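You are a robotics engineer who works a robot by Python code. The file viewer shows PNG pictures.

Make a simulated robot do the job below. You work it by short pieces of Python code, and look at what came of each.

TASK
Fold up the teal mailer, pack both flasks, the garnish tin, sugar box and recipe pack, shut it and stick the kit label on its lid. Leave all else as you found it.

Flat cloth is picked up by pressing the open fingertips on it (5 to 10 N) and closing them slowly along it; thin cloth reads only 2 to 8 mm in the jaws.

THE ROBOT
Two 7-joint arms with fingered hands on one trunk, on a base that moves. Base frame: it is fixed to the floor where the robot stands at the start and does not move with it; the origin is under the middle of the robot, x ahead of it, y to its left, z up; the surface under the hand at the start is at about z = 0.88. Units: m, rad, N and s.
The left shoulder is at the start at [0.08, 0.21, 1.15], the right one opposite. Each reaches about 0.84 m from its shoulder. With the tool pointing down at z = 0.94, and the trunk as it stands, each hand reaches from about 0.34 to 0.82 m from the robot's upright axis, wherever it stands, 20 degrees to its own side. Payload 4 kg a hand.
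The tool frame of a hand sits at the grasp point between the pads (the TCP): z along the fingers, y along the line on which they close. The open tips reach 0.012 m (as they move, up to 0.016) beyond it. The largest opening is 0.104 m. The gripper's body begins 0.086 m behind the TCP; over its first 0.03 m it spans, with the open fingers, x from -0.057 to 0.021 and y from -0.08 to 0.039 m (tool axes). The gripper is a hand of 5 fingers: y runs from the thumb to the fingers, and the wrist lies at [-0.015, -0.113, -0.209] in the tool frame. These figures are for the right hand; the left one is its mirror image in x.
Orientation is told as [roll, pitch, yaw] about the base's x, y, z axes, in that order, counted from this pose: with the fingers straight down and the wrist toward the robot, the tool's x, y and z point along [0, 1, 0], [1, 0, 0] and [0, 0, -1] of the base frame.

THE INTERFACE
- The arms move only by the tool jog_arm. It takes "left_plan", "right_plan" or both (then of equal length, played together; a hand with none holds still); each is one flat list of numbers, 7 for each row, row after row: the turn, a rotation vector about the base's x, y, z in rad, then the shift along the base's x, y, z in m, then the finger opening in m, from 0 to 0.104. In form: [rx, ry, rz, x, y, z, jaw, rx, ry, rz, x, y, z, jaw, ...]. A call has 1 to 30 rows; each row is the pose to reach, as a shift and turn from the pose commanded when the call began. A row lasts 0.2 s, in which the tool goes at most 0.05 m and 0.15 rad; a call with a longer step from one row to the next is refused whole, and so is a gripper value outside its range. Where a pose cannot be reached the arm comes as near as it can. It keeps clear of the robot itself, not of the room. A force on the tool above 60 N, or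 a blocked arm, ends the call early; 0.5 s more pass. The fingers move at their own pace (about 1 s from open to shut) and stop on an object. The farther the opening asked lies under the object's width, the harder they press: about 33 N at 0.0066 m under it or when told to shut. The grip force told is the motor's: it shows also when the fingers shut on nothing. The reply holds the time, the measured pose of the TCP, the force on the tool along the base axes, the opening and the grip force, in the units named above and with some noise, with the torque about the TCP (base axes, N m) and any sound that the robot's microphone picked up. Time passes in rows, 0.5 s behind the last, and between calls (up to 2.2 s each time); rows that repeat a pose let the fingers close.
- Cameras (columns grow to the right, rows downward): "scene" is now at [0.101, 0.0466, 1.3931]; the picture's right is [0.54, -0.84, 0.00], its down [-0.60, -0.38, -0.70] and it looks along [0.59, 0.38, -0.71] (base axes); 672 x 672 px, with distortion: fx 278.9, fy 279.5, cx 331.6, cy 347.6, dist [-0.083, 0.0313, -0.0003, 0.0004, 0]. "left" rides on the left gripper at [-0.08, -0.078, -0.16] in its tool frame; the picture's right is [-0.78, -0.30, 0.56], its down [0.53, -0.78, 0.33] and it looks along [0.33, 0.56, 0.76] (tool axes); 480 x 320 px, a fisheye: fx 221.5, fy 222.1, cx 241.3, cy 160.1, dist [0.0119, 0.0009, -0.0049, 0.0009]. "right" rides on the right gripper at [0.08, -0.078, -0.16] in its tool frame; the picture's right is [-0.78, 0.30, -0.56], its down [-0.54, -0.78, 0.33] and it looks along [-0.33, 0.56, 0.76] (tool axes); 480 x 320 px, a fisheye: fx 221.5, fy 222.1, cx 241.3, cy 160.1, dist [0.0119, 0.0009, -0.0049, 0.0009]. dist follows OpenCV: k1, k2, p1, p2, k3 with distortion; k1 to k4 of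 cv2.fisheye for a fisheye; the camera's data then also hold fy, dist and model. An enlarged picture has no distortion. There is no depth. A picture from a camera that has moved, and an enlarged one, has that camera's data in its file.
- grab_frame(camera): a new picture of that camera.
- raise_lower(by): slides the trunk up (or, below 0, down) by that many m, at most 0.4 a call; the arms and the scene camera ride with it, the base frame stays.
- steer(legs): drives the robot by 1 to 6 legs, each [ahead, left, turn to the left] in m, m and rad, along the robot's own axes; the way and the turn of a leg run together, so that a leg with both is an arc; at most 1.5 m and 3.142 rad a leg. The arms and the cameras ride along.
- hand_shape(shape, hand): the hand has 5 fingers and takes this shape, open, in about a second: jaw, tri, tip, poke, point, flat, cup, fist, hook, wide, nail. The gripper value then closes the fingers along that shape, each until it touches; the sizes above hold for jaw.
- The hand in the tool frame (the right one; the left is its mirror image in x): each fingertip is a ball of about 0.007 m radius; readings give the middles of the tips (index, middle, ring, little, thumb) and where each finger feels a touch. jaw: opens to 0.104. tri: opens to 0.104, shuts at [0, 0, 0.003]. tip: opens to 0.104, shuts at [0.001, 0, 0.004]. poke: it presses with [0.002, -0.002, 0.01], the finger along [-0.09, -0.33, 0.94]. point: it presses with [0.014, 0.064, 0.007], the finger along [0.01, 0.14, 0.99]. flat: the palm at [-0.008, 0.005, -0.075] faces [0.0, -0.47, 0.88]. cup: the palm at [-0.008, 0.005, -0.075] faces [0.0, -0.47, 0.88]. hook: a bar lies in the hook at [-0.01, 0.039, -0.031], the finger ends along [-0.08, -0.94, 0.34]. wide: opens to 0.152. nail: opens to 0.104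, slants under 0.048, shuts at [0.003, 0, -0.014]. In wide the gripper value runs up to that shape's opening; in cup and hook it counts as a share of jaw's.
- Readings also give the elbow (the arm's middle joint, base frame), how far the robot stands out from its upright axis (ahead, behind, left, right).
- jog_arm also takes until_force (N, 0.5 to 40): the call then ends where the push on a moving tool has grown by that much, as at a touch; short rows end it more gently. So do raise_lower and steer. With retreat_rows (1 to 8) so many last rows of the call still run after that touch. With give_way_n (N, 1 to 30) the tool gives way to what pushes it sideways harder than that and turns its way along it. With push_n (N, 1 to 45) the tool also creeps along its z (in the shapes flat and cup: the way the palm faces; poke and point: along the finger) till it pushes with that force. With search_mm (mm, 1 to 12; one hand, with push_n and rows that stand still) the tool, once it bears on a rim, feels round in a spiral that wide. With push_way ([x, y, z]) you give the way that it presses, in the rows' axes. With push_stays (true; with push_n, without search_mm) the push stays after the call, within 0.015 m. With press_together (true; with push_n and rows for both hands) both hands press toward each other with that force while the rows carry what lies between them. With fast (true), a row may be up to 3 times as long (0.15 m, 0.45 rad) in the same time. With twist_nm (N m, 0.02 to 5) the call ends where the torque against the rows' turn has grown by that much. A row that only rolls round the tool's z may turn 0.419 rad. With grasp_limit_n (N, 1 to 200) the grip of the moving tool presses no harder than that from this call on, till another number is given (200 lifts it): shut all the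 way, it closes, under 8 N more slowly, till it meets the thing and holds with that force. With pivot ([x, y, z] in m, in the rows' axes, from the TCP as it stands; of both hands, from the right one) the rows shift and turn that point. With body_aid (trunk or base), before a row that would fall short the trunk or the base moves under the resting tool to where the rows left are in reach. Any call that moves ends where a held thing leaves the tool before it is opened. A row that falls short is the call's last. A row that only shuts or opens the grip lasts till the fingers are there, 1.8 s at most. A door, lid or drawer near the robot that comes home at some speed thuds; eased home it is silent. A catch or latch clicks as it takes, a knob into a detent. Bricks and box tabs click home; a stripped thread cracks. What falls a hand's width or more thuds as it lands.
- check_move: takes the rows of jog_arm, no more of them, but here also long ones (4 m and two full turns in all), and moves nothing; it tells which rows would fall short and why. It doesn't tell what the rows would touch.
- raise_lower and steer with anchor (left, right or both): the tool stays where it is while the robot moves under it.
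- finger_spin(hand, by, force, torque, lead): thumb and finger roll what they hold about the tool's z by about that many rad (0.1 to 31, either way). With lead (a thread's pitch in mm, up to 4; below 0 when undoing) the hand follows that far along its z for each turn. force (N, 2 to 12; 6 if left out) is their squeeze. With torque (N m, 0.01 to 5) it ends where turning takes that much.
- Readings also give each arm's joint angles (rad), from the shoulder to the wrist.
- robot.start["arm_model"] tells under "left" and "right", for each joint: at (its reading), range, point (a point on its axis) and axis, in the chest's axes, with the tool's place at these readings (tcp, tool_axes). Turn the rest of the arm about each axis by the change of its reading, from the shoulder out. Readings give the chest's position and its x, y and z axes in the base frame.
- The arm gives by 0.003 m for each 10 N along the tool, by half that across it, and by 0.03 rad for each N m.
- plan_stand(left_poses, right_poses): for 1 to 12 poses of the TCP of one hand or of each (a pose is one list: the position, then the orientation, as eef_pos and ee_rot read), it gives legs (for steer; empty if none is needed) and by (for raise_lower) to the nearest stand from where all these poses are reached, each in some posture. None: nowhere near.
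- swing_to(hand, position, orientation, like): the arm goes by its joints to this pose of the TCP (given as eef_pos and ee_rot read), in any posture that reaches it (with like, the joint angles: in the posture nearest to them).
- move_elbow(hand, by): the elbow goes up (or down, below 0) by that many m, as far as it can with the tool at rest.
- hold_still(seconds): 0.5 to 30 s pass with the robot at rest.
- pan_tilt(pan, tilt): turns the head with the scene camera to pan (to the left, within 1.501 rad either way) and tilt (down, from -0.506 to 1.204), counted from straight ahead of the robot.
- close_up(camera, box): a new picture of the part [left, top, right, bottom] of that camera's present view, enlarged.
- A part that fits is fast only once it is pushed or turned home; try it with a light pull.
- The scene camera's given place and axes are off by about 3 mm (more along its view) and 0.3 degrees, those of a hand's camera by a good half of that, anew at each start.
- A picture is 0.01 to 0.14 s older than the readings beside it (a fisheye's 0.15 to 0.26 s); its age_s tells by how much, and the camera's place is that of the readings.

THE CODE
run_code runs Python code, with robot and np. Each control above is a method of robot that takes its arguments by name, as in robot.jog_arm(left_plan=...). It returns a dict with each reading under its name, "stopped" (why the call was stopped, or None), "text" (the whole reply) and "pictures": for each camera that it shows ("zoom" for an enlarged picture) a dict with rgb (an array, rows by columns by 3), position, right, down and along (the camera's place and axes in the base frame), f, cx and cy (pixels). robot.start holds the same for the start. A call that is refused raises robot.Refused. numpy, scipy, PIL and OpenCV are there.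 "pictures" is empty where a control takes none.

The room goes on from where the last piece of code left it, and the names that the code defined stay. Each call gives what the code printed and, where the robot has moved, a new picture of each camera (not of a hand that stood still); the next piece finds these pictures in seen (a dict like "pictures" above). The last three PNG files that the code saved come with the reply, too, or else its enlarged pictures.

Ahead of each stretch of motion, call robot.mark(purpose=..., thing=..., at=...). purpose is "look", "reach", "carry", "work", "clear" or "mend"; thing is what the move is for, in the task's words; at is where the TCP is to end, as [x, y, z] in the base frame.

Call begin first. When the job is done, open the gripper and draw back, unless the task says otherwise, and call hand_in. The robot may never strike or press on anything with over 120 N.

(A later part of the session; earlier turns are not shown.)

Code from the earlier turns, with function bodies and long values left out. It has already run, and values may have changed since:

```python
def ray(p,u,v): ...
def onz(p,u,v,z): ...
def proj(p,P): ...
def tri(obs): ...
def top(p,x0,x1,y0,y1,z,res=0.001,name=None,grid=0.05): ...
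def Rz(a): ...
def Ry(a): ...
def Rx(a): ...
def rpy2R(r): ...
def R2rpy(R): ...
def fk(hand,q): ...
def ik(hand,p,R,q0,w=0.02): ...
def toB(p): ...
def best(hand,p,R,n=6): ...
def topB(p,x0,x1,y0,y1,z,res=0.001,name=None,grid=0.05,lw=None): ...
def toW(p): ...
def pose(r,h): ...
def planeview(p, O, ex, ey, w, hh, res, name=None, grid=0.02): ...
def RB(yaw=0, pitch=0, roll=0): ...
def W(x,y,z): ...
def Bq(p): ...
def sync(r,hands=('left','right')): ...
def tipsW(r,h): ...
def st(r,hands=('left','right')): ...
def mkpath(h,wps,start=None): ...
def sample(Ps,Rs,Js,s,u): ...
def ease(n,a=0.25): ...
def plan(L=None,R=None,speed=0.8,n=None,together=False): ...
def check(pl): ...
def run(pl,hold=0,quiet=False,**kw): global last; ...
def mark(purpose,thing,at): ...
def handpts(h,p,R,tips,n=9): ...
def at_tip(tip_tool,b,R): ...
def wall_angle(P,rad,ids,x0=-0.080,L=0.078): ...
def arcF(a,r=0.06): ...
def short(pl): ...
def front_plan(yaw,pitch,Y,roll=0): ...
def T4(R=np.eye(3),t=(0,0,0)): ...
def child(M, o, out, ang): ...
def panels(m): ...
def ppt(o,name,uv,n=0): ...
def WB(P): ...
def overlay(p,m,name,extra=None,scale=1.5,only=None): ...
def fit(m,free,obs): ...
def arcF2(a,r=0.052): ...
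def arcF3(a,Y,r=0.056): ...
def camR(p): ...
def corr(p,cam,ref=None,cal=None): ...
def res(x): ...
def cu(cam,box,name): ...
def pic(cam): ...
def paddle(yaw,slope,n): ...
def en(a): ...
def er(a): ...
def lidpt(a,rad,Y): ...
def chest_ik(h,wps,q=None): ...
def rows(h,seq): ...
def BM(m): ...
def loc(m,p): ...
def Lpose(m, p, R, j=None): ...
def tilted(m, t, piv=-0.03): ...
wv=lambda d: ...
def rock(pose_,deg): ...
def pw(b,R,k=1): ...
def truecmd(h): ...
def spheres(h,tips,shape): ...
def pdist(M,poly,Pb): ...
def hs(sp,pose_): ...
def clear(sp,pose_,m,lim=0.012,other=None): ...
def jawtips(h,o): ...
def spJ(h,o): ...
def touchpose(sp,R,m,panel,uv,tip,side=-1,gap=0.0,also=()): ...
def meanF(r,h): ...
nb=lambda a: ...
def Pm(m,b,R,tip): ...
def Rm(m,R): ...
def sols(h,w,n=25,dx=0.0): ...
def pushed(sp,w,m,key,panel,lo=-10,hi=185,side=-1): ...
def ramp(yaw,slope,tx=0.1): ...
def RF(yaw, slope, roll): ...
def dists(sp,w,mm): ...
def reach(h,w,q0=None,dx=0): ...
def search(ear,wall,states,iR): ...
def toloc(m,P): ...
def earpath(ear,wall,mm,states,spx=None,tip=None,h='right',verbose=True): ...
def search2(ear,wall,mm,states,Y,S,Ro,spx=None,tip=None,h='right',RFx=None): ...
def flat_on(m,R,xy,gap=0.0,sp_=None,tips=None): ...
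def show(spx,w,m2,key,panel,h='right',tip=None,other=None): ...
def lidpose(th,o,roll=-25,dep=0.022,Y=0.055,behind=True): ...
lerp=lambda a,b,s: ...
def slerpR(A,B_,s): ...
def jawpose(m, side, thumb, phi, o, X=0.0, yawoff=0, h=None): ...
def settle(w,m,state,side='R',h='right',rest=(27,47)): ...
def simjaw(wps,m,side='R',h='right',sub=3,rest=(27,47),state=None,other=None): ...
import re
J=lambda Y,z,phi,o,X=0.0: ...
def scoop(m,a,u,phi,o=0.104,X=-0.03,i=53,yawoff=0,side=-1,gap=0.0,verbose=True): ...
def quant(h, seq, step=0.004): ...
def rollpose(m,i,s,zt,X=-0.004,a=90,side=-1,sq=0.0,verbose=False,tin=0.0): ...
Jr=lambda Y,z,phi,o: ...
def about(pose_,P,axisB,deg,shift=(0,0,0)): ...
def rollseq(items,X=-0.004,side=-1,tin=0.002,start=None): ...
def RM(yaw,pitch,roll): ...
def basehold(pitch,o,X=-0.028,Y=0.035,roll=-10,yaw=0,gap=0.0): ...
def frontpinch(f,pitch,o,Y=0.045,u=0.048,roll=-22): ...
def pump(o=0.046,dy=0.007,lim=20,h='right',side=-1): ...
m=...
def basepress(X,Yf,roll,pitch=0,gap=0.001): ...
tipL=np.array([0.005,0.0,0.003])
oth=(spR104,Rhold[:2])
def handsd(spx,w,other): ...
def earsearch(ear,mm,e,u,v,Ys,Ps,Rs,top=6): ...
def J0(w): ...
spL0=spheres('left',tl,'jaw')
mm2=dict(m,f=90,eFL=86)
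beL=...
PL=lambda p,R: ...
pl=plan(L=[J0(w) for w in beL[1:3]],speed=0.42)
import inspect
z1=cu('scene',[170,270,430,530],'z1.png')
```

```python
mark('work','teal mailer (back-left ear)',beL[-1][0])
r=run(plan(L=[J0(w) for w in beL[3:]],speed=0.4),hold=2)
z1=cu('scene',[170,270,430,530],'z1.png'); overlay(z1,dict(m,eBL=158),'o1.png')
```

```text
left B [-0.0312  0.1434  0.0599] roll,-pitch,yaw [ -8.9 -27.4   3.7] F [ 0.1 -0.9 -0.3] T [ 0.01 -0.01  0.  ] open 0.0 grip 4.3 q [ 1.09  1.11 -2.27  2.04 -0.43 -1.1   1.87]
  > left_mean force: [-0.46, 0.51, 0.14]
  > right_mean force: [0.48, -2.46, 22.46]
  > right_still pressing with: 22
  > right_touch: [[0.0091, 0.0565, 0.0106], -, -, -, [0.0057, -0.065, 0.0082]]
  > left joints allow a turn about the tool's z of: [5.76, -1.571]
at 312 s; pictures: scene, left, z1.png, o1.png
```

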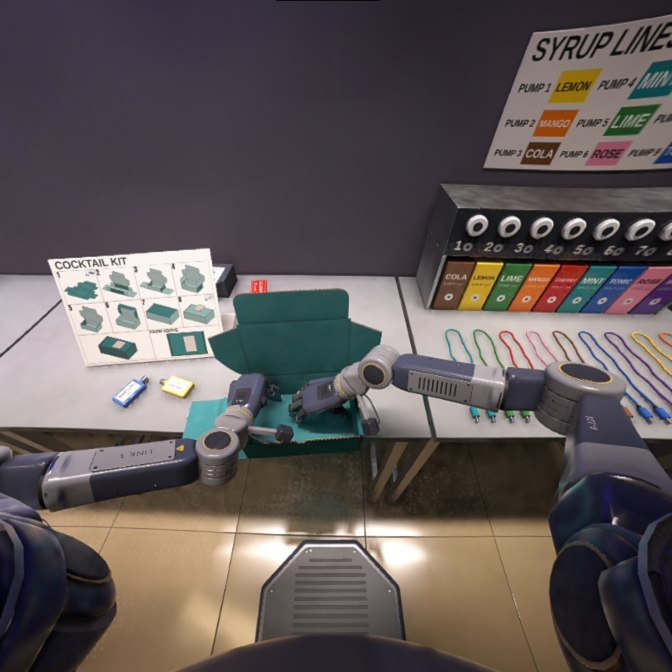

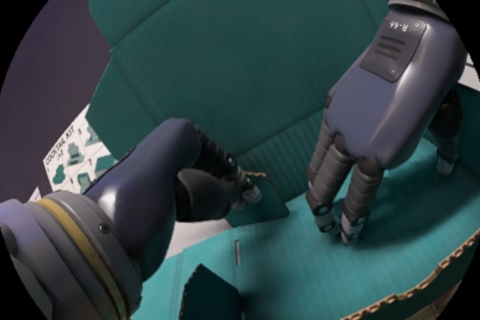

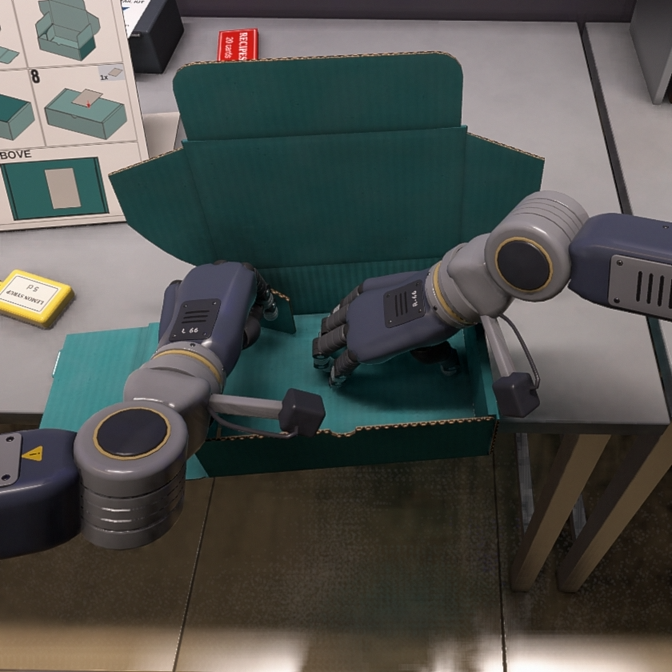

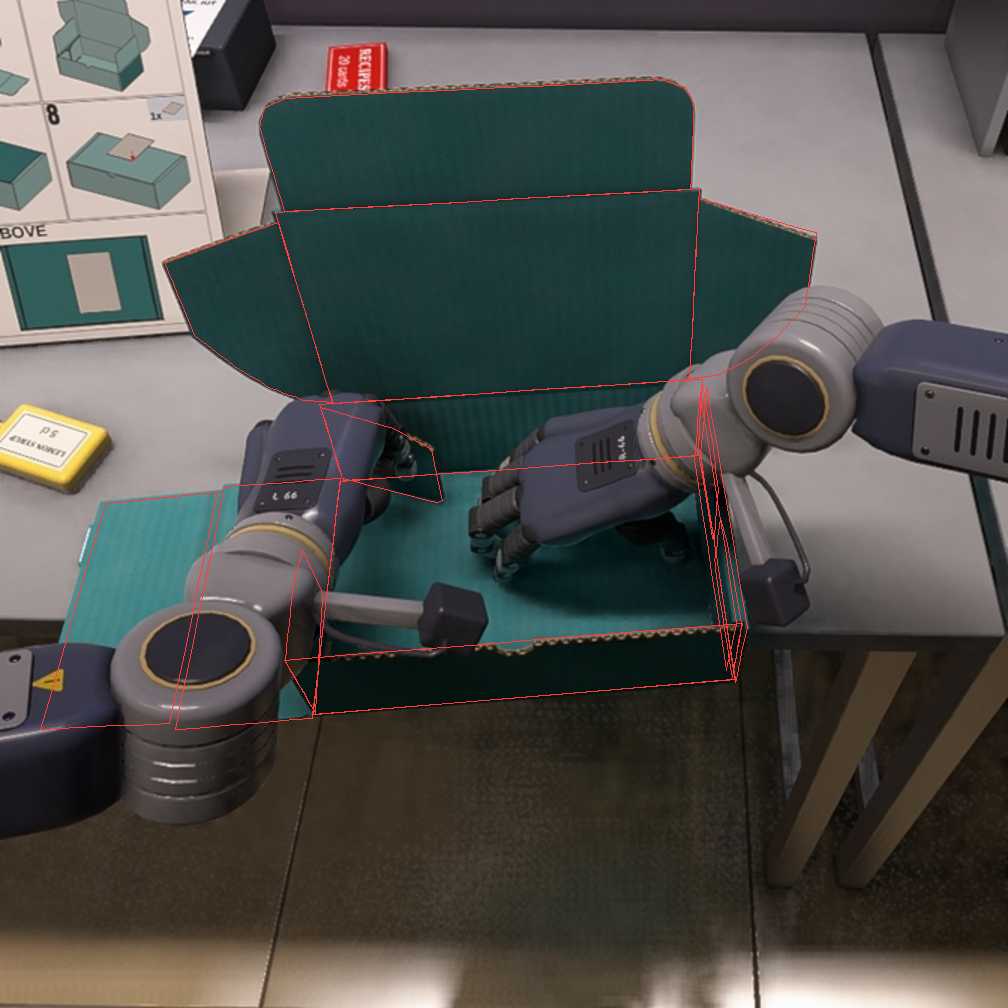

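```python
P=panels(m)
for k in ['sL','iL']:
    print(k,np.round(P[k][1],4).tolist()); print(np.round(np.linalg.inv(BM(m))@P[k][0],3))
s=spJ('left',0.06)
for n,p,rr in zip(s[2],s[0],s[1]): print(n,np.round(p,3),round(rr,4))
```

```text
sL [[0.0, 0.083], [0.08, 0.083], [0.08, -0.083], [0.0, -0.083]]
[[ 0.    -1.     0.    -0.   ]
 [ 1.     0.     0.     0.128]
 [ 0.     0.     1.     0.   ]
 [ 0.     0.     0.     1.   ]]
iL [[0.0, 0.079], [0.0755, 0.076], [0.0755, -0.076], [0.0, -0.079]]
[[ 0.    -1.     0.     0.   ]
 [ 1.     0.     0.     0.212]
 [ 0.     0.     1.     0.   ]
 [ 0.     0.     0.     1.   ]]
idx [-0.008  0.025 -0.075] 0.01
idx [-0.008  0.029 -0.068] 0.0098
idx [-0.008  0.033 -0.06 ] 0.0096
idx [-0.007  0.037 -0.053] 0.0094
idx [-0.007  0.041 -0.045] 0.0092
idx [-0.007  0.045 -0.038] 0.009
idx [-0.007  0.045 -0.038] 0.009
idx [-0.007  0.044 -0.031] 0.0087
idx [-0.007  0.042 -0.024] 0.0083
idx [-0.007  0.041 -0.017] 0.008
idx [-0.006  0.04  -0.01 ] 0.0077
idx [-0.006  0.038 -0.003] 0.0073
idxT [-0.006  0.037  0.003] 0.007
mid [ 0.011  0.027 -0.08 ] 0.01
mid [ 0.011  0.032 -0.072] 0.0098
mid [ 0.011  0.037 -0.064] 0.0096
mid [ 0.011  0.043 -0.056] 0.0094
mid [ 0.011  0.048 -0.048] 0.0092
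mid [ 0.011  0.053 -0.04 ] 0.009
mid [ 0.011  0.053 -0.04 ] 0.009
mid [ 0.011  0.05  -0.033] 0.0087
mid [ 0.011  0.048 -0.026] 0.0083
mid [ 0.011  0.045 -0.018] 0.008
mid [ 0.011  0.042 -0.011] 0.0077
mid [ 0.011  0.04  -0.003] 0.0073
midT [0.011 0.037 0.004] 0.007
ring [ 0.029  0.025 -0.078] 0.01
ring [ 0.029  0.03  -0.071] 0.0098
ring [ 0.029  0.034 -0.064] 0.0096
ring [ 0.029  0.039 -0.056] 0.0094
ring [ 0.028  0.044 -0.049] 0.0092
ring [ 0.028  0.049 -0.042] 0.009
ring [ 0.028  0.049 -0.042] 0.009
ring [ 0.028  0.047 -0.035] 0.0087
ring [ 0.028  0.045 -0.028] 0.0083
ring [ 0.028  0.043 -0.021] 0.008
ring [ 0.028  0.042 -0.014] 0.0077
ring [ 0.028  0.04  -0.007] 0.0073
ringT [0.028 0.038 0.   ] 0.007
lit [ 0.046  0.018 -0.078] 0.01
lit [ 0.046  0.022 -0.072] 0.0098
lit [ 0.045  0.026 -0.067] 0.0096
lit [ 0.045  0.029 -0.061] 0.0094
lit [ 0.045  0.033 -0.056] 0.0092
lit [ 0.044  0.037 -0.05 ] 0.009
lit [ 0.044  0.037 -0.05 ] 0.009
lit [ 0.044  0.037 -0.044] 0.0087
lit [ 0.044  0.037 -0.039] 0.0083
lit [ 0.043  0.037 -0.033] 0.008
lit [ 0.043  0.037 -0.027] 0.0077
lit [ 0.043  0.037 -0.022] 0.0073
litT [ 0.043  0.037 -0.016] 0.007
thenar [-0.    -0.032 -0.09 ] 0.017
thenar [-0.    -0.033 -0.076] 0.017
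thenar [-0.    -0.034 -0.062] 0.017
th [-0.    -0.035 -0.044] 0.011
th [-0.    -0.036 -0.036] 0.0103
th [-0.    -0.036 -0.028] 0.0097
th [-0.    -0.037 -0.021] 0.009
th [-0.    -0.037 -0.013] 0.0083
th [-0.    -0.038 -0.005] 0.0077
thT [-0.    -0.038  0.002] 0.007
palm [-0.006  0.018 -0.083] 0.014
palm [-0.005  0.004 -0.092] 0.0148
palm [-0.004 -0.009 -0.102] 0.0156
palm [-0.002 -0.023 -0.111] 0.0164
palm [-0.001 -0.036 -0.121] 0.0172
palm [-0.   -0.05 -0.13] 0.018
palm [ 0.017  0.018 -0.083] 0.014
palm [ 0.017  0.004 -0.092] 0.0148
palm [ 0.016 -0.009 -0.102] 0.0156
palm [ 0.016 -0.023 -0.111] 0.0164
palm [ 0.015 -0.036 -0.121] 0.0172
palm [ 0.015 -0.05  -0.13 ] 0.018
palm [ 0.04   0.018 -0.083] 0.014
palm [ 0.038  0.004 -0.092] 0.0148
palm [ 0.036 -0.009 -0.102] 0.0156
palm [ 0.034 -0.023 -0.111] 0.0164
palm [ 0.032 -0.036 -0.121] 0.0172
palm [ 0.03 -0.05 -0.13] 0.018
wrist [ 0.015 -0.068 -0.15 ] 0.036
wrist [ 0.015 -0.083 -0.17 ] 0.0413
wrist [ 0.015 -0.098 -0.189] 0.0467
wrist [ 0.015 -0.113 -0.209] 0.052
cam [-0.02  -0.09  -0.175] 0.008
cam [-0.032 -0.089 -0.174] 0.008
cam [-0.044 -0.088 -0.173] 0.008
cam [-0.056 -0.087 -0.172] 0.008
cam [-0.068 -0.086 -0.171] 0.008
cam [-0.08  -0.085 -0.17 ] 0.008
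cam [-0.084 -0.085 -0.169] 0.026
at 312 s; pictures: none, as the robot has not moved
```

```python
m['eBL']=88
def fingpose(a,i,s,X,yaw,phi,o,gap=0.0,roll=0,verbose=True,q0=None):
    m2=dict(m,sL=a,iL=i,eFL=max(87,a),eBL=max(87,a)); R=RM(yaw,phi,roll); sp=spJ('left',o); tip=jawtips('left',o)[1]
    w=touchpose(sp,R,m2,'iL',(s,-X),tip,gap=gap); ok,q=reach('left',w,q0)
    if verbose: print((a,i),'tip',toloc(m,w[0]+w[1]@tip)[0].round(3),'th',toloc(m,w[0]+w[1]@jawtips('left',o)[4])[0].round(3),touchpose.info,'|',' '.join(x for x in re.findall(r'\S+ -?\d+',clear(sp,w,m2,0.02,oth)) if not x.startswith('iL')),'| wr',Bq(w[0]+w[1]@[0.015,-0.113,-0.209]).round(2),ok,q.round(2))
    return w+(o,)
for yaw,phi in [(-65,50),(-55,55),(-50,60),(-70,45),(-45,60)]:
    w=fingpose(0,0,0.058,-0.058,yaw,phi,0.104,gap=0.004)
print()
seqL=[fingpose(0,0,0.058,-0.058,-60,52,0.104,gap=0.003),
 fingpose(14,11,0.056,-0.058,-62,50,0.095),
 fingpose(28,22,0.054,-0.052,-68,46,0.08),
 fingpose(50,14,0.052,-0.035,-76,44,0.064),
 fingpose(72,12,0.050,-0.010,-85,44,0.064),
 fingpose(90,15,0.050,0.007,-90,44,0.064),
 fingpose(90,48,0.050,0.007,-90,42,0.064)]
for i,s,zt in [(48,0.05,0.058),(65,0.05,0.058),(80,0.05,0.058),(100,0.05,0.058),(120,0.05,0.056),(140,0.05,0.052),(160,0.048,0.048),(175,0.042,0.045)]:
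    w=rollpose(m,i,s,zt,X=-0.004,side=1,verbose=True); print('    ',clear(spJ('left',w[2]),w[:2],dict(m,sL=90,iL=i,eFL=90,eBL=90),0.012,oth),reach('left',w)[0],reach('left',w)[1].round(2))
```

```text
(0, 0) tip [-0.058  0.27  -0.035] th [-0.101  0.336 -0.125] mid on iL at u=0.086 v=0.071 (s=0.035) |  | wr [-0.28  0.57 -0.03] True [ 1.54  0.84 -2.11  0.51 -0.26  1.73  0.67]
(0, 0) tip [-0.058  0.27  -0.033] th [-0.107  0.32  -0.13 ] mid on iL at u=0.085 v=0.077 (s=0.033) |  | wr [-0.32  0.54 -0.05] True [ 1.71  0.77 -2.11  0.58 -0.23  1.67  0.65]
(0, 0) tip [-0.058  0.27  -0.03 ] th [-0.106  0.309 -0.132] mid on iL at u=0.079 v=0.076 (s=0.030) |  | wr [-0.34  0.52 -0.07] True [ 1.75  0.7  -2.08  0.55 -0.21  1.71  0.63]
(0, 0) tip [-0.058  0.27  -0.039] th [-0.098  0.346 -0.122] mid on iL at u=0.085 v=0.068 (s=0.039) |  | wr [-0.26  0.58 -0.01] True [ 1.49  0.9  -2.14  0.53 -0.29  1.7   0.68]
(0, 0) tip [-0.058  0.27  -0.03 ] th [-0.109  0.305 -0.133] mid on iL at u=0.078 v=0.078 (s=0.030) |  | wr [-0.36  0.51 -0.07] True [ 1.84  0.74 -2.25  0.65 -0.05  1.62  0.56]

(0, 0) tip [-0.058  0.27  -0.033] th [-0.105  0.329 -0.126] mid on iL at u=0.085 v=0.074 (s=0.033) |  | wr [-0.3   0.55 -0.03] True [ 1.64  0.82 -2.12  0.57 -0.25  1.68  0.67]
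(14, 11) tip [-0.058  0.268  0.027] th [-0.102  0.326 -0.056] mid on iL at u=0.077 v=0.066 (s=0.019) |  | wr [-0.29  0.55  0.04] True [ 1.79  1.01 -2.17  0.96 -0.26  1.53  0.8 ]
(28, 22) tip [-0.052  0.246  0.073] th [-0.087  0.304  0.006] idx on iL at u=0.071 v=0.074 (s=0.014) |  | wr [-0.26  0.54  0.11] True [ 1.78  1.17 -2.15  1.22 -0.27  1.41  0.93]
(50, 14) tip [-0.035  0.215  0.106] th [-0.06   0.269  0.052] idxT on iL at u=0.051 v=0.052 (s=0.013) |  | wr [-0.2   0.52  0.16] True [ 1.66  1.26 -2.09  1.32 -0.28  1.37  1.03]
(72, 12) tip [-0.01   0.168  0.129] th [-0.026  0.225  0.075] idxT on iL at u=0.050 v=0.027 (s=0.011) |  | wr [-0.14  0.48  0.18] True [ 1.46  1.28 -2.01  1.31 -0.27  1.38  1.1 ]
(90, 15) tip [0.007 0.123 0.135] th [-0.004  0.181  0.081] midT on iL at u=0.050 v=-0.007 (s=0.010) |  | wr [-0.09  0.44  0.19] True [ 1.31  1.27 -1.97  1.3  -0.27  1.34  1.14]
(90, 48) tip [0.007 0.093 0.123] th [-0.004  0.153  0.071] midT on iL at u=0.050 v=-0.007 (s=0.010) | eFL:thT 19 sL:thT 15 | wr [-0.09  0.41  0.18] True [ 1.28  1.26 -1.99  1.36 -0.3   1.23  1.15]
i 48 finger [0.093 0.123] phi 55 o 0.064
     eFL:thT 2 eBL:thT 10 sL:thT 0 iL:midT -2 True [ 1.26  1.07 -1.94  1.18 -0.24  1.42  1.06]
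i 65 finger [0.082 0.111] phi 43 o 0.062
     eFL:thT 2 eBL:thT 10 sL:thT 0 iL:midT -2 True [ 1.25  1.21 -2.    1.34 -0.3   1.21  1.13]
i 80 finger [0.075 0.098] phi 32 o 0.059
     eFL:thT 2 eBL:thT 10 sL:thT 0 iL:midT -1 True [ 1.22  1.34 -2.04  1.46 -0.36  1.04  1.21]
i 100 finger [0.072 0.08 ] phi 19 o 0.055
     eFL:thT 2 eBL:thT 10 sL:thT 0 iL:midT -1 True [ 1.12  1.51 -2.1   1.58 -0.43  0.83  1.36]
i 120 finger [0.074 0.063] phi 6 o 0.049
     eFL:thT 2 eBL:thT 10 sL:thT 0 iL:midT -1 True [ 0.98  1.68 -2.2   1.66 -0.49  0.66  1.54]
i 140 finger [0.083 0.047] phi -5 o 0.040
     eFL:th 1 eBL:th 9 sL:th -3 iL:midT -1 HANDS:mid-mid 32 True [ 0.8   1.83 -2.32  1.7  -0.53  0.54  1.71]
i 160 finger [0.097 0.037] phi -15 o 0.027
     eFL:th -1 eBL:th 8 sL:th -7 iL:midT -1 HANDS:mid-mid 29 True [ 0.61  1.93 -2.46  1.71 -0.56  0.48  1.87]
i 175 finger [0.109 0.038] phi -14 o 0.014
     eFL:th -0 eBL:th 8 sL:th -5 iL:midT -0 True [ 0.65  1.92 -2.45  1.71 -0.56  0.49  1.83]
at 312 s; pictures: none, as the robot has not moved
```

```python
def MT(p,R,o,h='left',k=1): return (WB(loc(m,p))-R@jawtips(h,o)[k],R,o)
w3=(beL[2][0]+np.array([0,0,0.02]),beL[2][1],0.0)
app=[J0(beL[4]),J0(beL[3]),w3,MT([-0.03,0.25,0.095],RM(-35,42,-5),0.02),MT([-0.10,0.325,0.03],RM(-58,50,0),0.07),MT([-0.088,0.312,-0.032],RM(-60,52,0),0.104),seqL[0]]
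pl=plan(L=app,speed=0.7)
print(short(pl))
q=None
for w in pl['left']:
    ok,q=reach('left',w,q)
    print(toloc(m,w[0]+w[1]@jawtips('left',w[2])[1])[0].round(3),'%.3f'%w[2],clear(spJ('left',w[2]),w[:2],dict(m,eBL=88),0.015,oth),ok,q.round(2))
print([j['range'] for j in robot.start['arm_model']['left']['joints']] if isinstance(robot.start['arm_model']['left'],dict) and 'joints' in robot.start['arm_model']['left'] else robot.start['arm_model']['left'])
```

```text
25 rows: every row is in reach
[0.057 0.093 0.055] 0.000 eBL:lit -8 True [ 1.12  1.13 -2.27  2.05 -0.4  -1.05  1.89]
[0.051 0.1   0.055] 0.000 eBL:litT -3 True [ 1.17  1.16 -2.28  2.06 -0.37 -0.99  1.92]
[0.047 0.108 0.055] 0.000 eBL:ring -8 True [ 1.23  1.21 -2.29  2.08 -0.34 -0.89  1.96]
[0.044 0.118 0.054] 0.000 eBL:mid -6 True [ 1.29  1.27 -2.28  2.07 -0.3  -0.74  2.  ]
[0.042 0.131 0.052] 0.000 eFL:th 14 eBL:th -8 True [ 1.35  1.33 -2.27  2.04 -0.25 -0.56  2.05]
[0.044 0.15  0.056] 0.000 eBL:idxT -2 True [ 1.39  1.43 -2.26  1.98 -0.18 -0.33  2.1 ]
[0.046 0.169 0.065] 0.000  True [ 1.4   1.53 -2.24  1.91 -0.11 -0.1   2.16]
[0.043 0.181 0.069] 0.002  True [ 1.5   1.48 -2.22  1.91 -0.2  -0.04  2.08]
[0.037 0.191 0.074] 0.005  True [ 1.61  1.42 -2.2   1.92 -0.29  0.03  1.98]
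[0.029 0.2   0.078] 0.007  True [ 1.73  1.35 -2.19  1.92 -0.37  0.12  1.88]
[0.02  0.209 0.082] 0.010  True [ 1.84  1.3  -2.18  1.91 -0.35  0.22  1.7 ]
[0.009 0.217 0.086] 0.012  True [ 1.84  1.39 -2.28  1.89  0.24  0.33  1.05]
[-0.003  0.227  0.089] 0.015  True [ 1.84  1.45 -2.36  1.87  0.46  0.48  0.75]
[-0.017  0.238  0.092] 0.018  True [ 1.84  1.5  -2.44  1.83  0.54  0.64  0.59]
[-0.03   0.25   0.095] 0.020  True [ 1.84  1.53 -2.5   1.78  0.56  0.8   0.49]
[-0.045  0.267  0.093] 0.031  True [ 1.83  1.52 -2.54  1.65  0.46  0.98  0.54]
[-0.066  0.291  0.08 ] 0.043  True [ 1.84  1.46 -2.54  1.45  0.32  1.19  0.62]
[-0.086  0.313  0.06 ] 0.054  True [ 1.84  1.36 -2.54  1.23  0.23  1.39  0.62]
[-0.099  0.325  0.038] 0.065  True [ 1.78  1.25 -2.53  1.    0.17  1.57  0.61]
[-0.098  0.322  0.013] 0.079  True [ 1.71  1.13 -2.53  0.79  0.15  1.68  0.58]
[-0.093  0.317 -0.022] 0.093  True [ 1.6   0.96 -2.51  0.51  0.16  1.8   0.56]
[-0.087  0.312 -0.032] 0.104  True [ 1.53  0.88 -2.49  0.36  0.17  1.87  0.55]
[-0.078  0.299 -0.033] 0.104  True [ 1.53  0.9  -2.49  0.43  0.17  1.81  0.55]
[-0.066  0.282 -0.033] 0.104 iL:mid 11 True [ 1.53  0.91 -2.49  0.52  0.17  1.73  0.54]
[-0.058  0.27  -0.033] 0.104 iL:mid 3 True [ 1.53  0.92 -2.48  0.57  0.17  1.68  0.54]
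{'at': [1.74603, 1.35734, -0.50353, 1.13743, 1.31703, -1.92841, -0.76149], 'range': [[-1.8675, 1.8675], [-1.15192, 2.16421], [-2.56563, 2.56563], [0.03491, 2.56563], [-2.86234, 2.86234], [-2.00713, 2.00713], [-3.00197, 3.00197]], 'point': [[0.0776, 0.2074, 0.0707], [0.0777, 0.2076, 0.0007], [0.0624, 0.2942, -0.0182], [0.0179, 0.4911, -0.0795], [0.0563, 0.5378, -0.0022], [0.1234, 0.6693, 0.1385], [0.1657, 0.6694, 0.0827]], 'axis': [[-0.002, -0.0021, 1.0], [0.9847, 0.1743, 0.0023], [0.1699, -0.9628, 0.2101], [0.8812, 0.053, -0.4697], [-0.3289, -0.6449, -0.6899], [0.5498, -0.7247, 0.4153], [-0.6041, -0.0017, 0.7969]], 'slides': [False, False, False, False, False, False, False], 'tcp': [0.2375, 0.6548, -0.0704], 'tool_axes': [[0.0, 1.0, 0.0022], [1.0, -0.0001, 0.0029], [0.0029, 0.0022, -1.0]]}
at 314 s; pictures: scene
```

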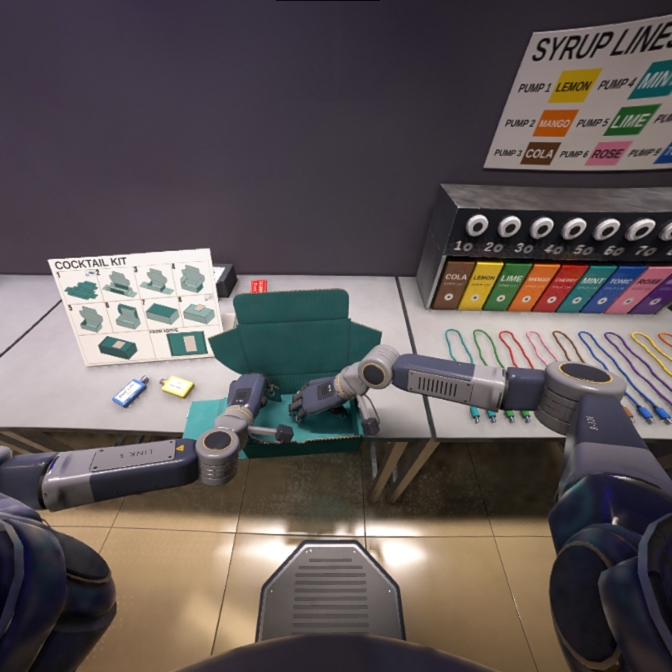

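```python
mark('reach','teal mailer (left side wall)',seqL[0][0])
r=run(pl)
z1=cu('scene',[130,270,390,530],'z1.png'); overlay(z1,m,'o1.png')
```

```text
left B [-0.1865  0.3525 -0.0751] roll,-pitch,yaw [  1.  -52.4 -57. ] F [ 0.  -0.4  0.1] T [ 0.02  0.01 -0.02] open 0.0973 grip 0.1 q [ 1.62  0.86 -2.24  0.58 -0.12  1.68  0.61]
  > right_still pressing with: 22
  > right_touch: [[0.0101, 0.0572, 0.0103], -, -, -, [0.0052, -0.064, 0.0076]]
  > left joints allow a turn about the tool's z of: [3.665, -0.698]
at 320 s; pictures: scene, left, z1.png, o1.png
```

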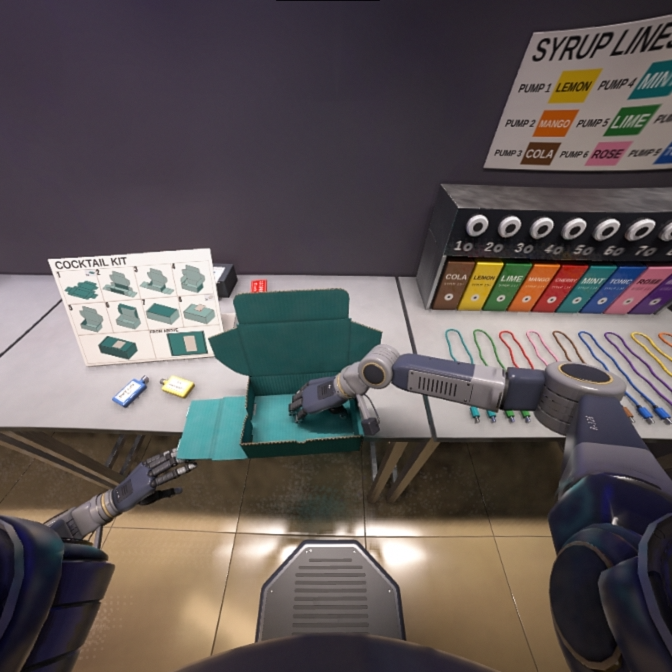

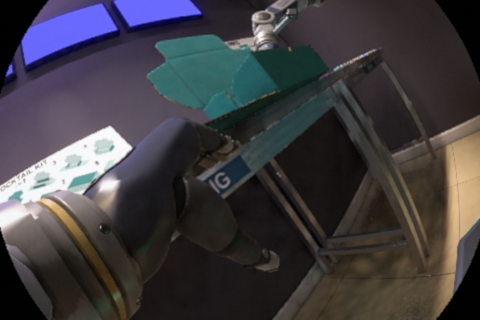

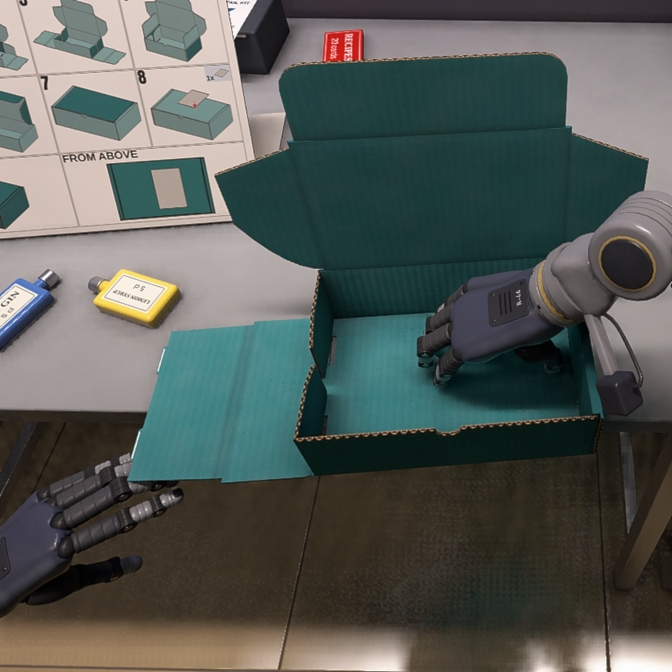

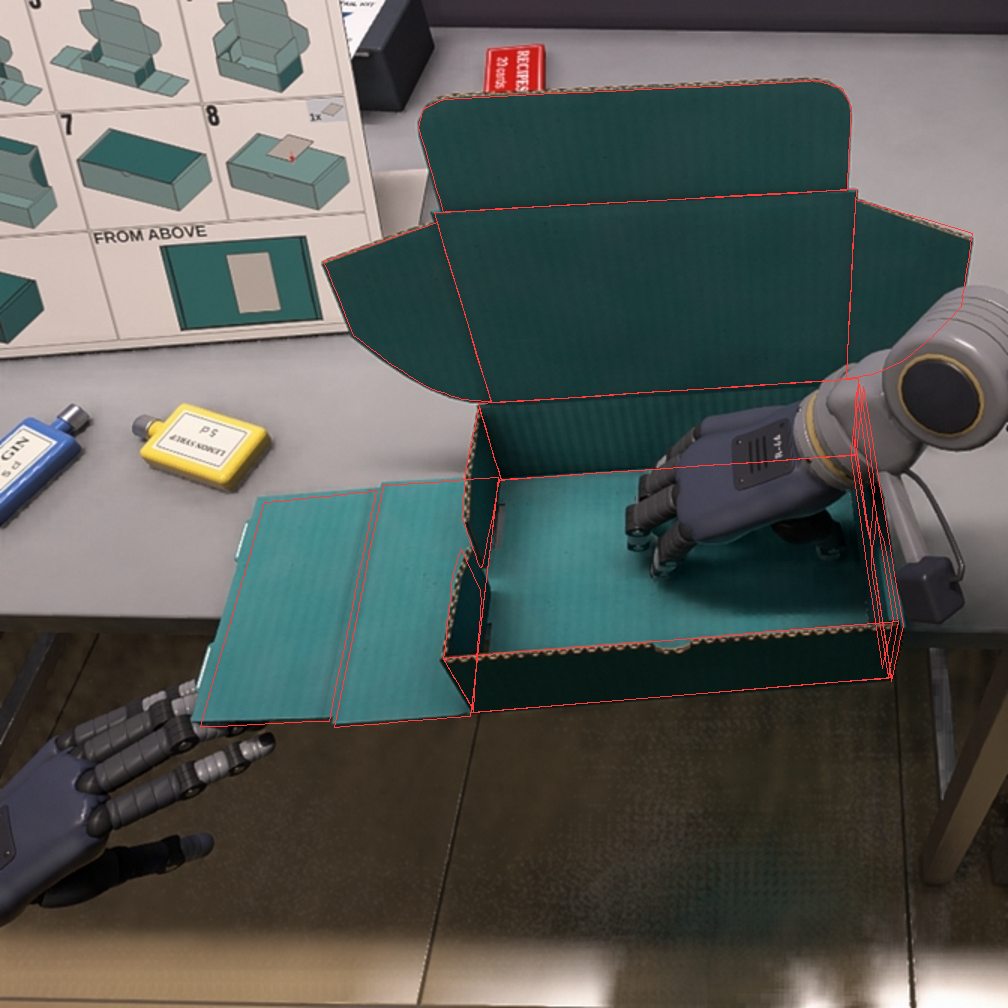

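```python
seqL=[fingpose(4,3,0.056,-0.050,-60,52,0.104),
 fingpose(14,11,0.054,-0.048,-62,50,0.096),
 fingpose(28,22,0.052,-0.042,-68,46,0.08),
 fingpose(50,14,0.050,-0.030,-76,44,0.064),
 fingpose(72,12,0.050,-0.010,-85,44,0.064),
 fingpose(90,15,0.050,0.007,-90,44,0.064),
 fingpose(90,48,0.050,0.007,-90,44,0.064)]
pl=plan(L=seqL[:4],speed=0.45); pl['left']=quant('left',pl['left']); print(short(pl))
mark('work','teal mailer (left side wall)',seqL[5][0])
r=run(pl)
z1=cu('scene',[130,270,390,530],'z1.png'); overlay(z1,dict(m,sL=50,iL=14),'o1.png')
```

```text
(4, 3) tip [-0.05   0.27  -0.013] th [-0.097  0.329 -0.105] mid on iL at u=0.080 v=0.063 (s=0.026) | TABLE:litT 19 | wr [-0.3   0.56 -0.01] True [ 1.65  0.91 -2.24  0.69 -0.11  1.62  0.67]
(14, 11) tip [-0.048  0.266  0.027] th [-0.092  0.325 -0.057] mid on iL at u=0.082 v=0.059 (s=0.019) |  | wr [-0.28  0.55  0.04] True [ 1.72  1.06 -2.26  0.95 -0.12  1.5   0.74]
(28, 22) tip [-0.042  0.245  0.072] th [-0.077  0.303  0.005] idx on iL at u=0.076 v=0.066 (s=0.014) |  | wr [-0.25  0.54  0.11] True [ 1.7   1.23 -2.24  1.2  -0.13  1.38  0.85]
(50, 14) tip [-0.03   0.214  0.104] th [-0.055  0.268  0.05 ] idxT on iL at u=0.049 v=0.047 (s=0.013) |  | wr [-0.2   0.52  0.15] True [ 1.59  1.33 -2.18  1.31 -0.14  1.35  0.95]
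(72, 12) tip [-0.01   0.168  0.129] th [-0.026  0.225  0.075] idxT on iL at u=0.050 v=0.027 (s=0.011) |  | wr [-0.14  0.48  0.18] True [ 1.41  1.36 -2.12  1.31 -0.13  1.36  1.01]
(90, 15) tip [0.007 0.123 0.135] th [-0.004  0.181  0.081] midT on iL at u=0.050 v=-0.007 (s=0.010) |  | wr [-0.09  0.44  0.19] True [ 1.27  1.35 -2.08  1.3  -0.12  1.32  1.05]
(90, 48) tip [0.007 0.093 0.123] th [-0.004  0.151  0.069] midT on iL at u=0.050 v=-0.007 (s=0.010) | eFL:thT 17 sL:thT 13 | wr [-0.09  0.41  0.17] True [ 1.23  1.32 -2.09  1.33 -0.13  1.24  1.04]
10 rows: every row is in reach
left B [-0.1423  0.298   0.0828] roll,-pitch,yaw [  1.1 -44.7 -73. ] F [ 0.8  1.1 -0.7] T [-0.02 -0.02  0.03] open 0.0666 grip 0.2 q [ 1.59  1.33 -2.18  1.31 -0.14  1.36  0.92]
  > left_touch: [-, [0.0096, 0.0587, -0.0052], -, -, -]
  > right_still pressing with: 22
  > right_touch: [[0.009, 0.0577, 0.0098], -, -, -, [0.0044, -0.0637, 0.0078]]
  > left joints allow a turn about the tool's z of: [6.283, -2.443]
at 325 s; pictures: scene, left, z1.png, o1.png
```

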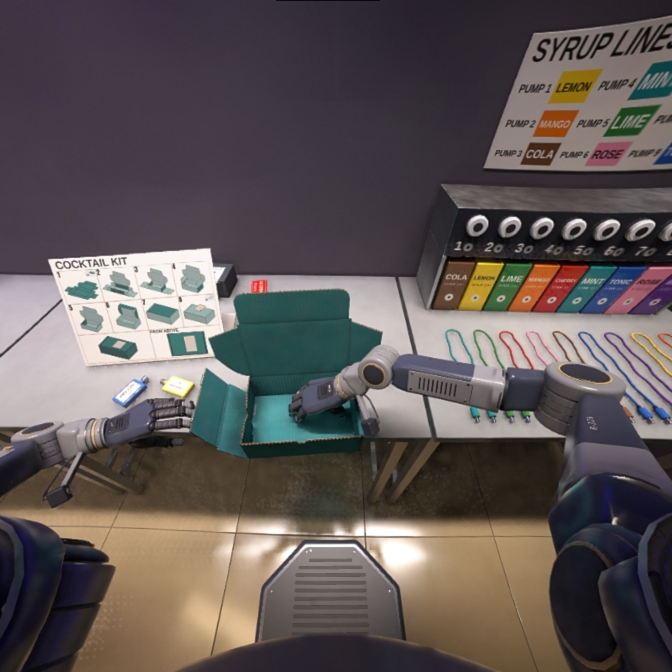

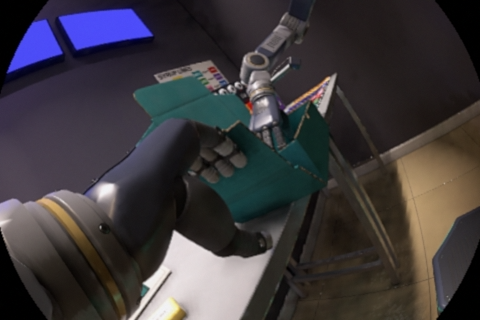

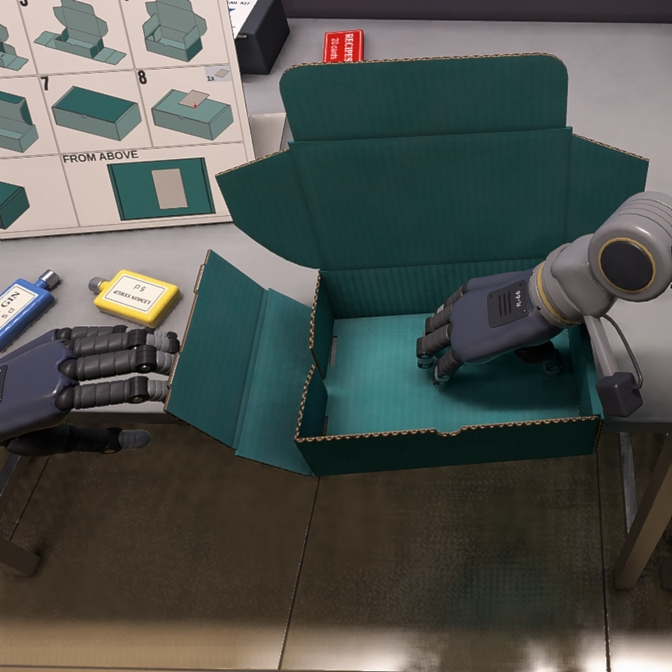

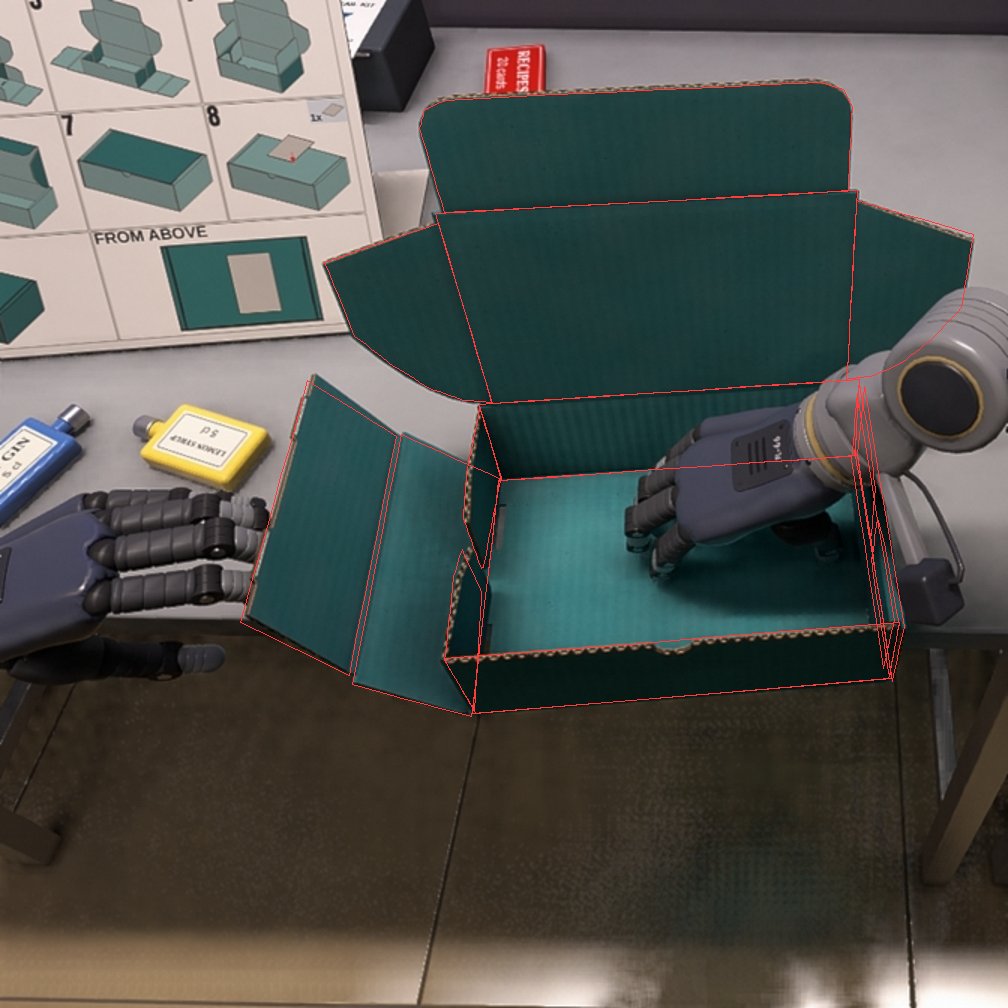

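```python
oo=0.062
def rp(phi,zt=0.058,Y=0.1365,o=oo): return jawpose(m,1,(Y,zt),phi,o,-0.004)
seq2=[seqL[4],seqL[5],seqL[6],rp(40,0.060,0.139),rp(31),rp(20)]
pl=plan(L=seq2,speed=0.4); pl['left']=[(p,R,0.064) for p,R,j in pl['left']]
print(short(pl))
for w in seq2[2:]:
    t=toloc(m,w[0]+jawtips('left',0.064)@w[1].T); print(t[1].round(3),t[4].round(3),pushed(spJ('left',0.064),w[:2],dict(m,sL=90),'iL','iL',lo=0,hi=130)[0])
r=run(pl,hold=1)
z1=cu('scene',[170,290,400,520],'z1.png'); overlay(z1,dict(m,sL=90,iL=98,eFL=90,eBL=90),'o1.png')
```

```text
17 rows: every row is in reach
[0.007 0.093 0.123] [-0.004  0.151  0.069] 48 midT(0.050,-0.007)
[0.007 0.078 0.109] [-0.004  0.14   0.059] 67 midT(0.052,-0.007)
[0.007 0.069 0.097] [-0.004  0.137  0.058] 81 midT(0.056,-0.007)
[0.007 0.063 0.083] [-0.004  0.137  0.058] 95 midT(0.059,-0.007)
left B [-0.0869  0.1609  0.0758] roll,-pitch,yaw [  0.9 -20.9 -86.7] F [0.5 0.9 2.4] T [-0.02 -0.03 -0.05] open 0.0641 grip 0.0 q [ 1.09  1.56 -2.17  1.58 -0.28  0.82  1.23]
  > left_touch: [-, [0.0083, 0.04, 0.0133], -, -, [0.0009, -0.0338, 0.0054]]
  > right_still pressing with: 22
  > right_touch: [[0.0097, 0.0567, 0.0097], -, -, -, [0.0051, -0.064, 0.0083]]
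  > left joints allow a turn about the tool's z of: [3.316, -3.491]
at 332 s; pictures: scene, left, z1.png, o1.png
```

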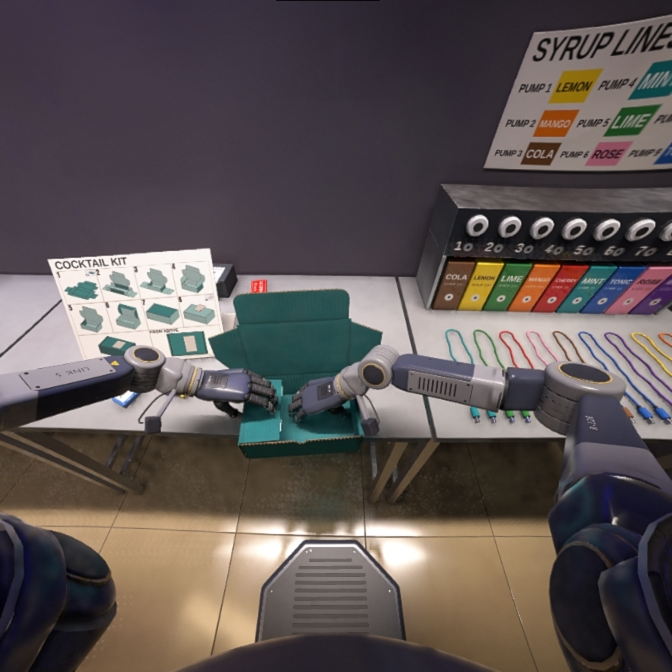

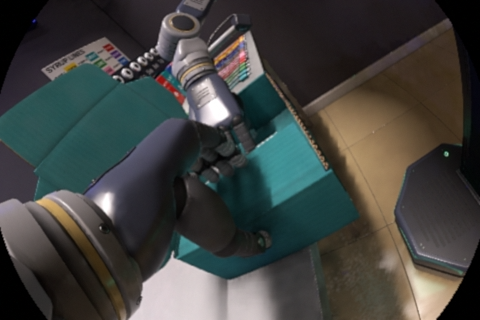

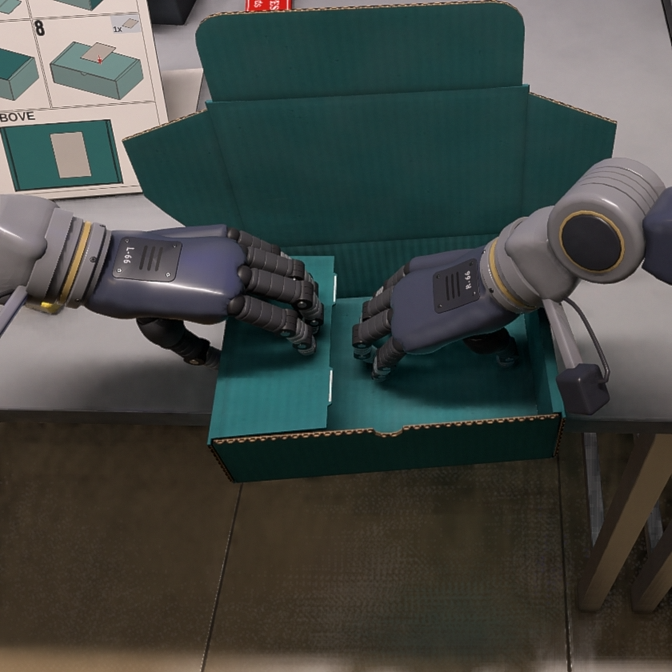

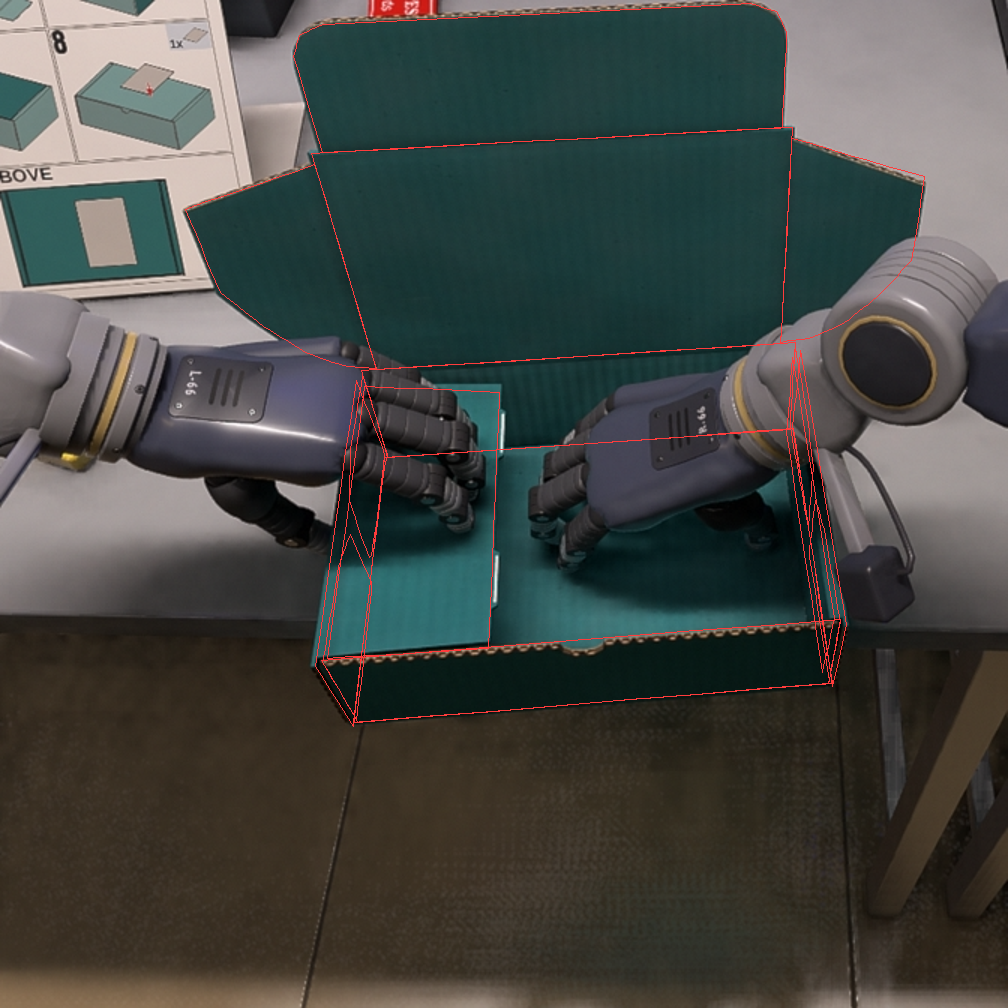

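```python
seq3=[rp(12,0.056,0.1365,0.064),rp(3,0.054,0.1365,0.064)]
pl=plan(L=seq3,speed=0.4)
w=seq3[-1]; t=toloc(m,w[0]+jawtips('left',0.064)@w[1].T); print(t[1].round(3),t[4].round(3),clear(spJ('left',0.064),w[:2],dict(m,sL=90,iL=120),0.012,oth))
print(short(pl))
r=run(pl,until_force=8)
print(toloc(m,tipsW(r,'left')).round(3))
z1=cu('scene',[170,290,400,520],'z1.png'); overlay(z1,dict(m,sL=90,iL=118,eFL=90,eBL=90),'o1.png')
```

```text
[0.007 0.058 0.057] [-0.004  0.137  0.054] eFL:th -3 eBL:thT 8 sL:th -4 iL:midT 3 HANDS:mid-mid 22
6 rows: every row is in reach
left B [-0.0879  0.1579  0.0602] roll,-pitch,yaw [  0.2  -3.6 -86.5] F [0.5 1.7 2.1] T [-0.07 -0.01 -0.02] open 0.0628 grip 1.0 q [ 1.04  1.51 -2.    1.68 -0.94  0.77  1.87]
  > left_touch: [[-0.0061, 0.0342, 0.0097], [0.0086, 0.0384, 0.0114], -, -, [0.0006, -0.0353, 0.003]]
  > right_still pressing with: 22
  > right_touch: [[0.0088, 0.0565, 0.0104], -, -, -, [0.005, -0.0631, 0.0081]]
  > left joints allow a turn about the tool's z of: [4.538, -0.349]
[[-0.013  0.06   0.056]
 [ 0.005  0.059  0.056]
 [ 0.023  0.065  0.059]
 [ 0.037  0.062  0.072]
 [-0.004  0.139  0.051]]
at 337 s; pictures: scene, left, z1.png, o1.png
```

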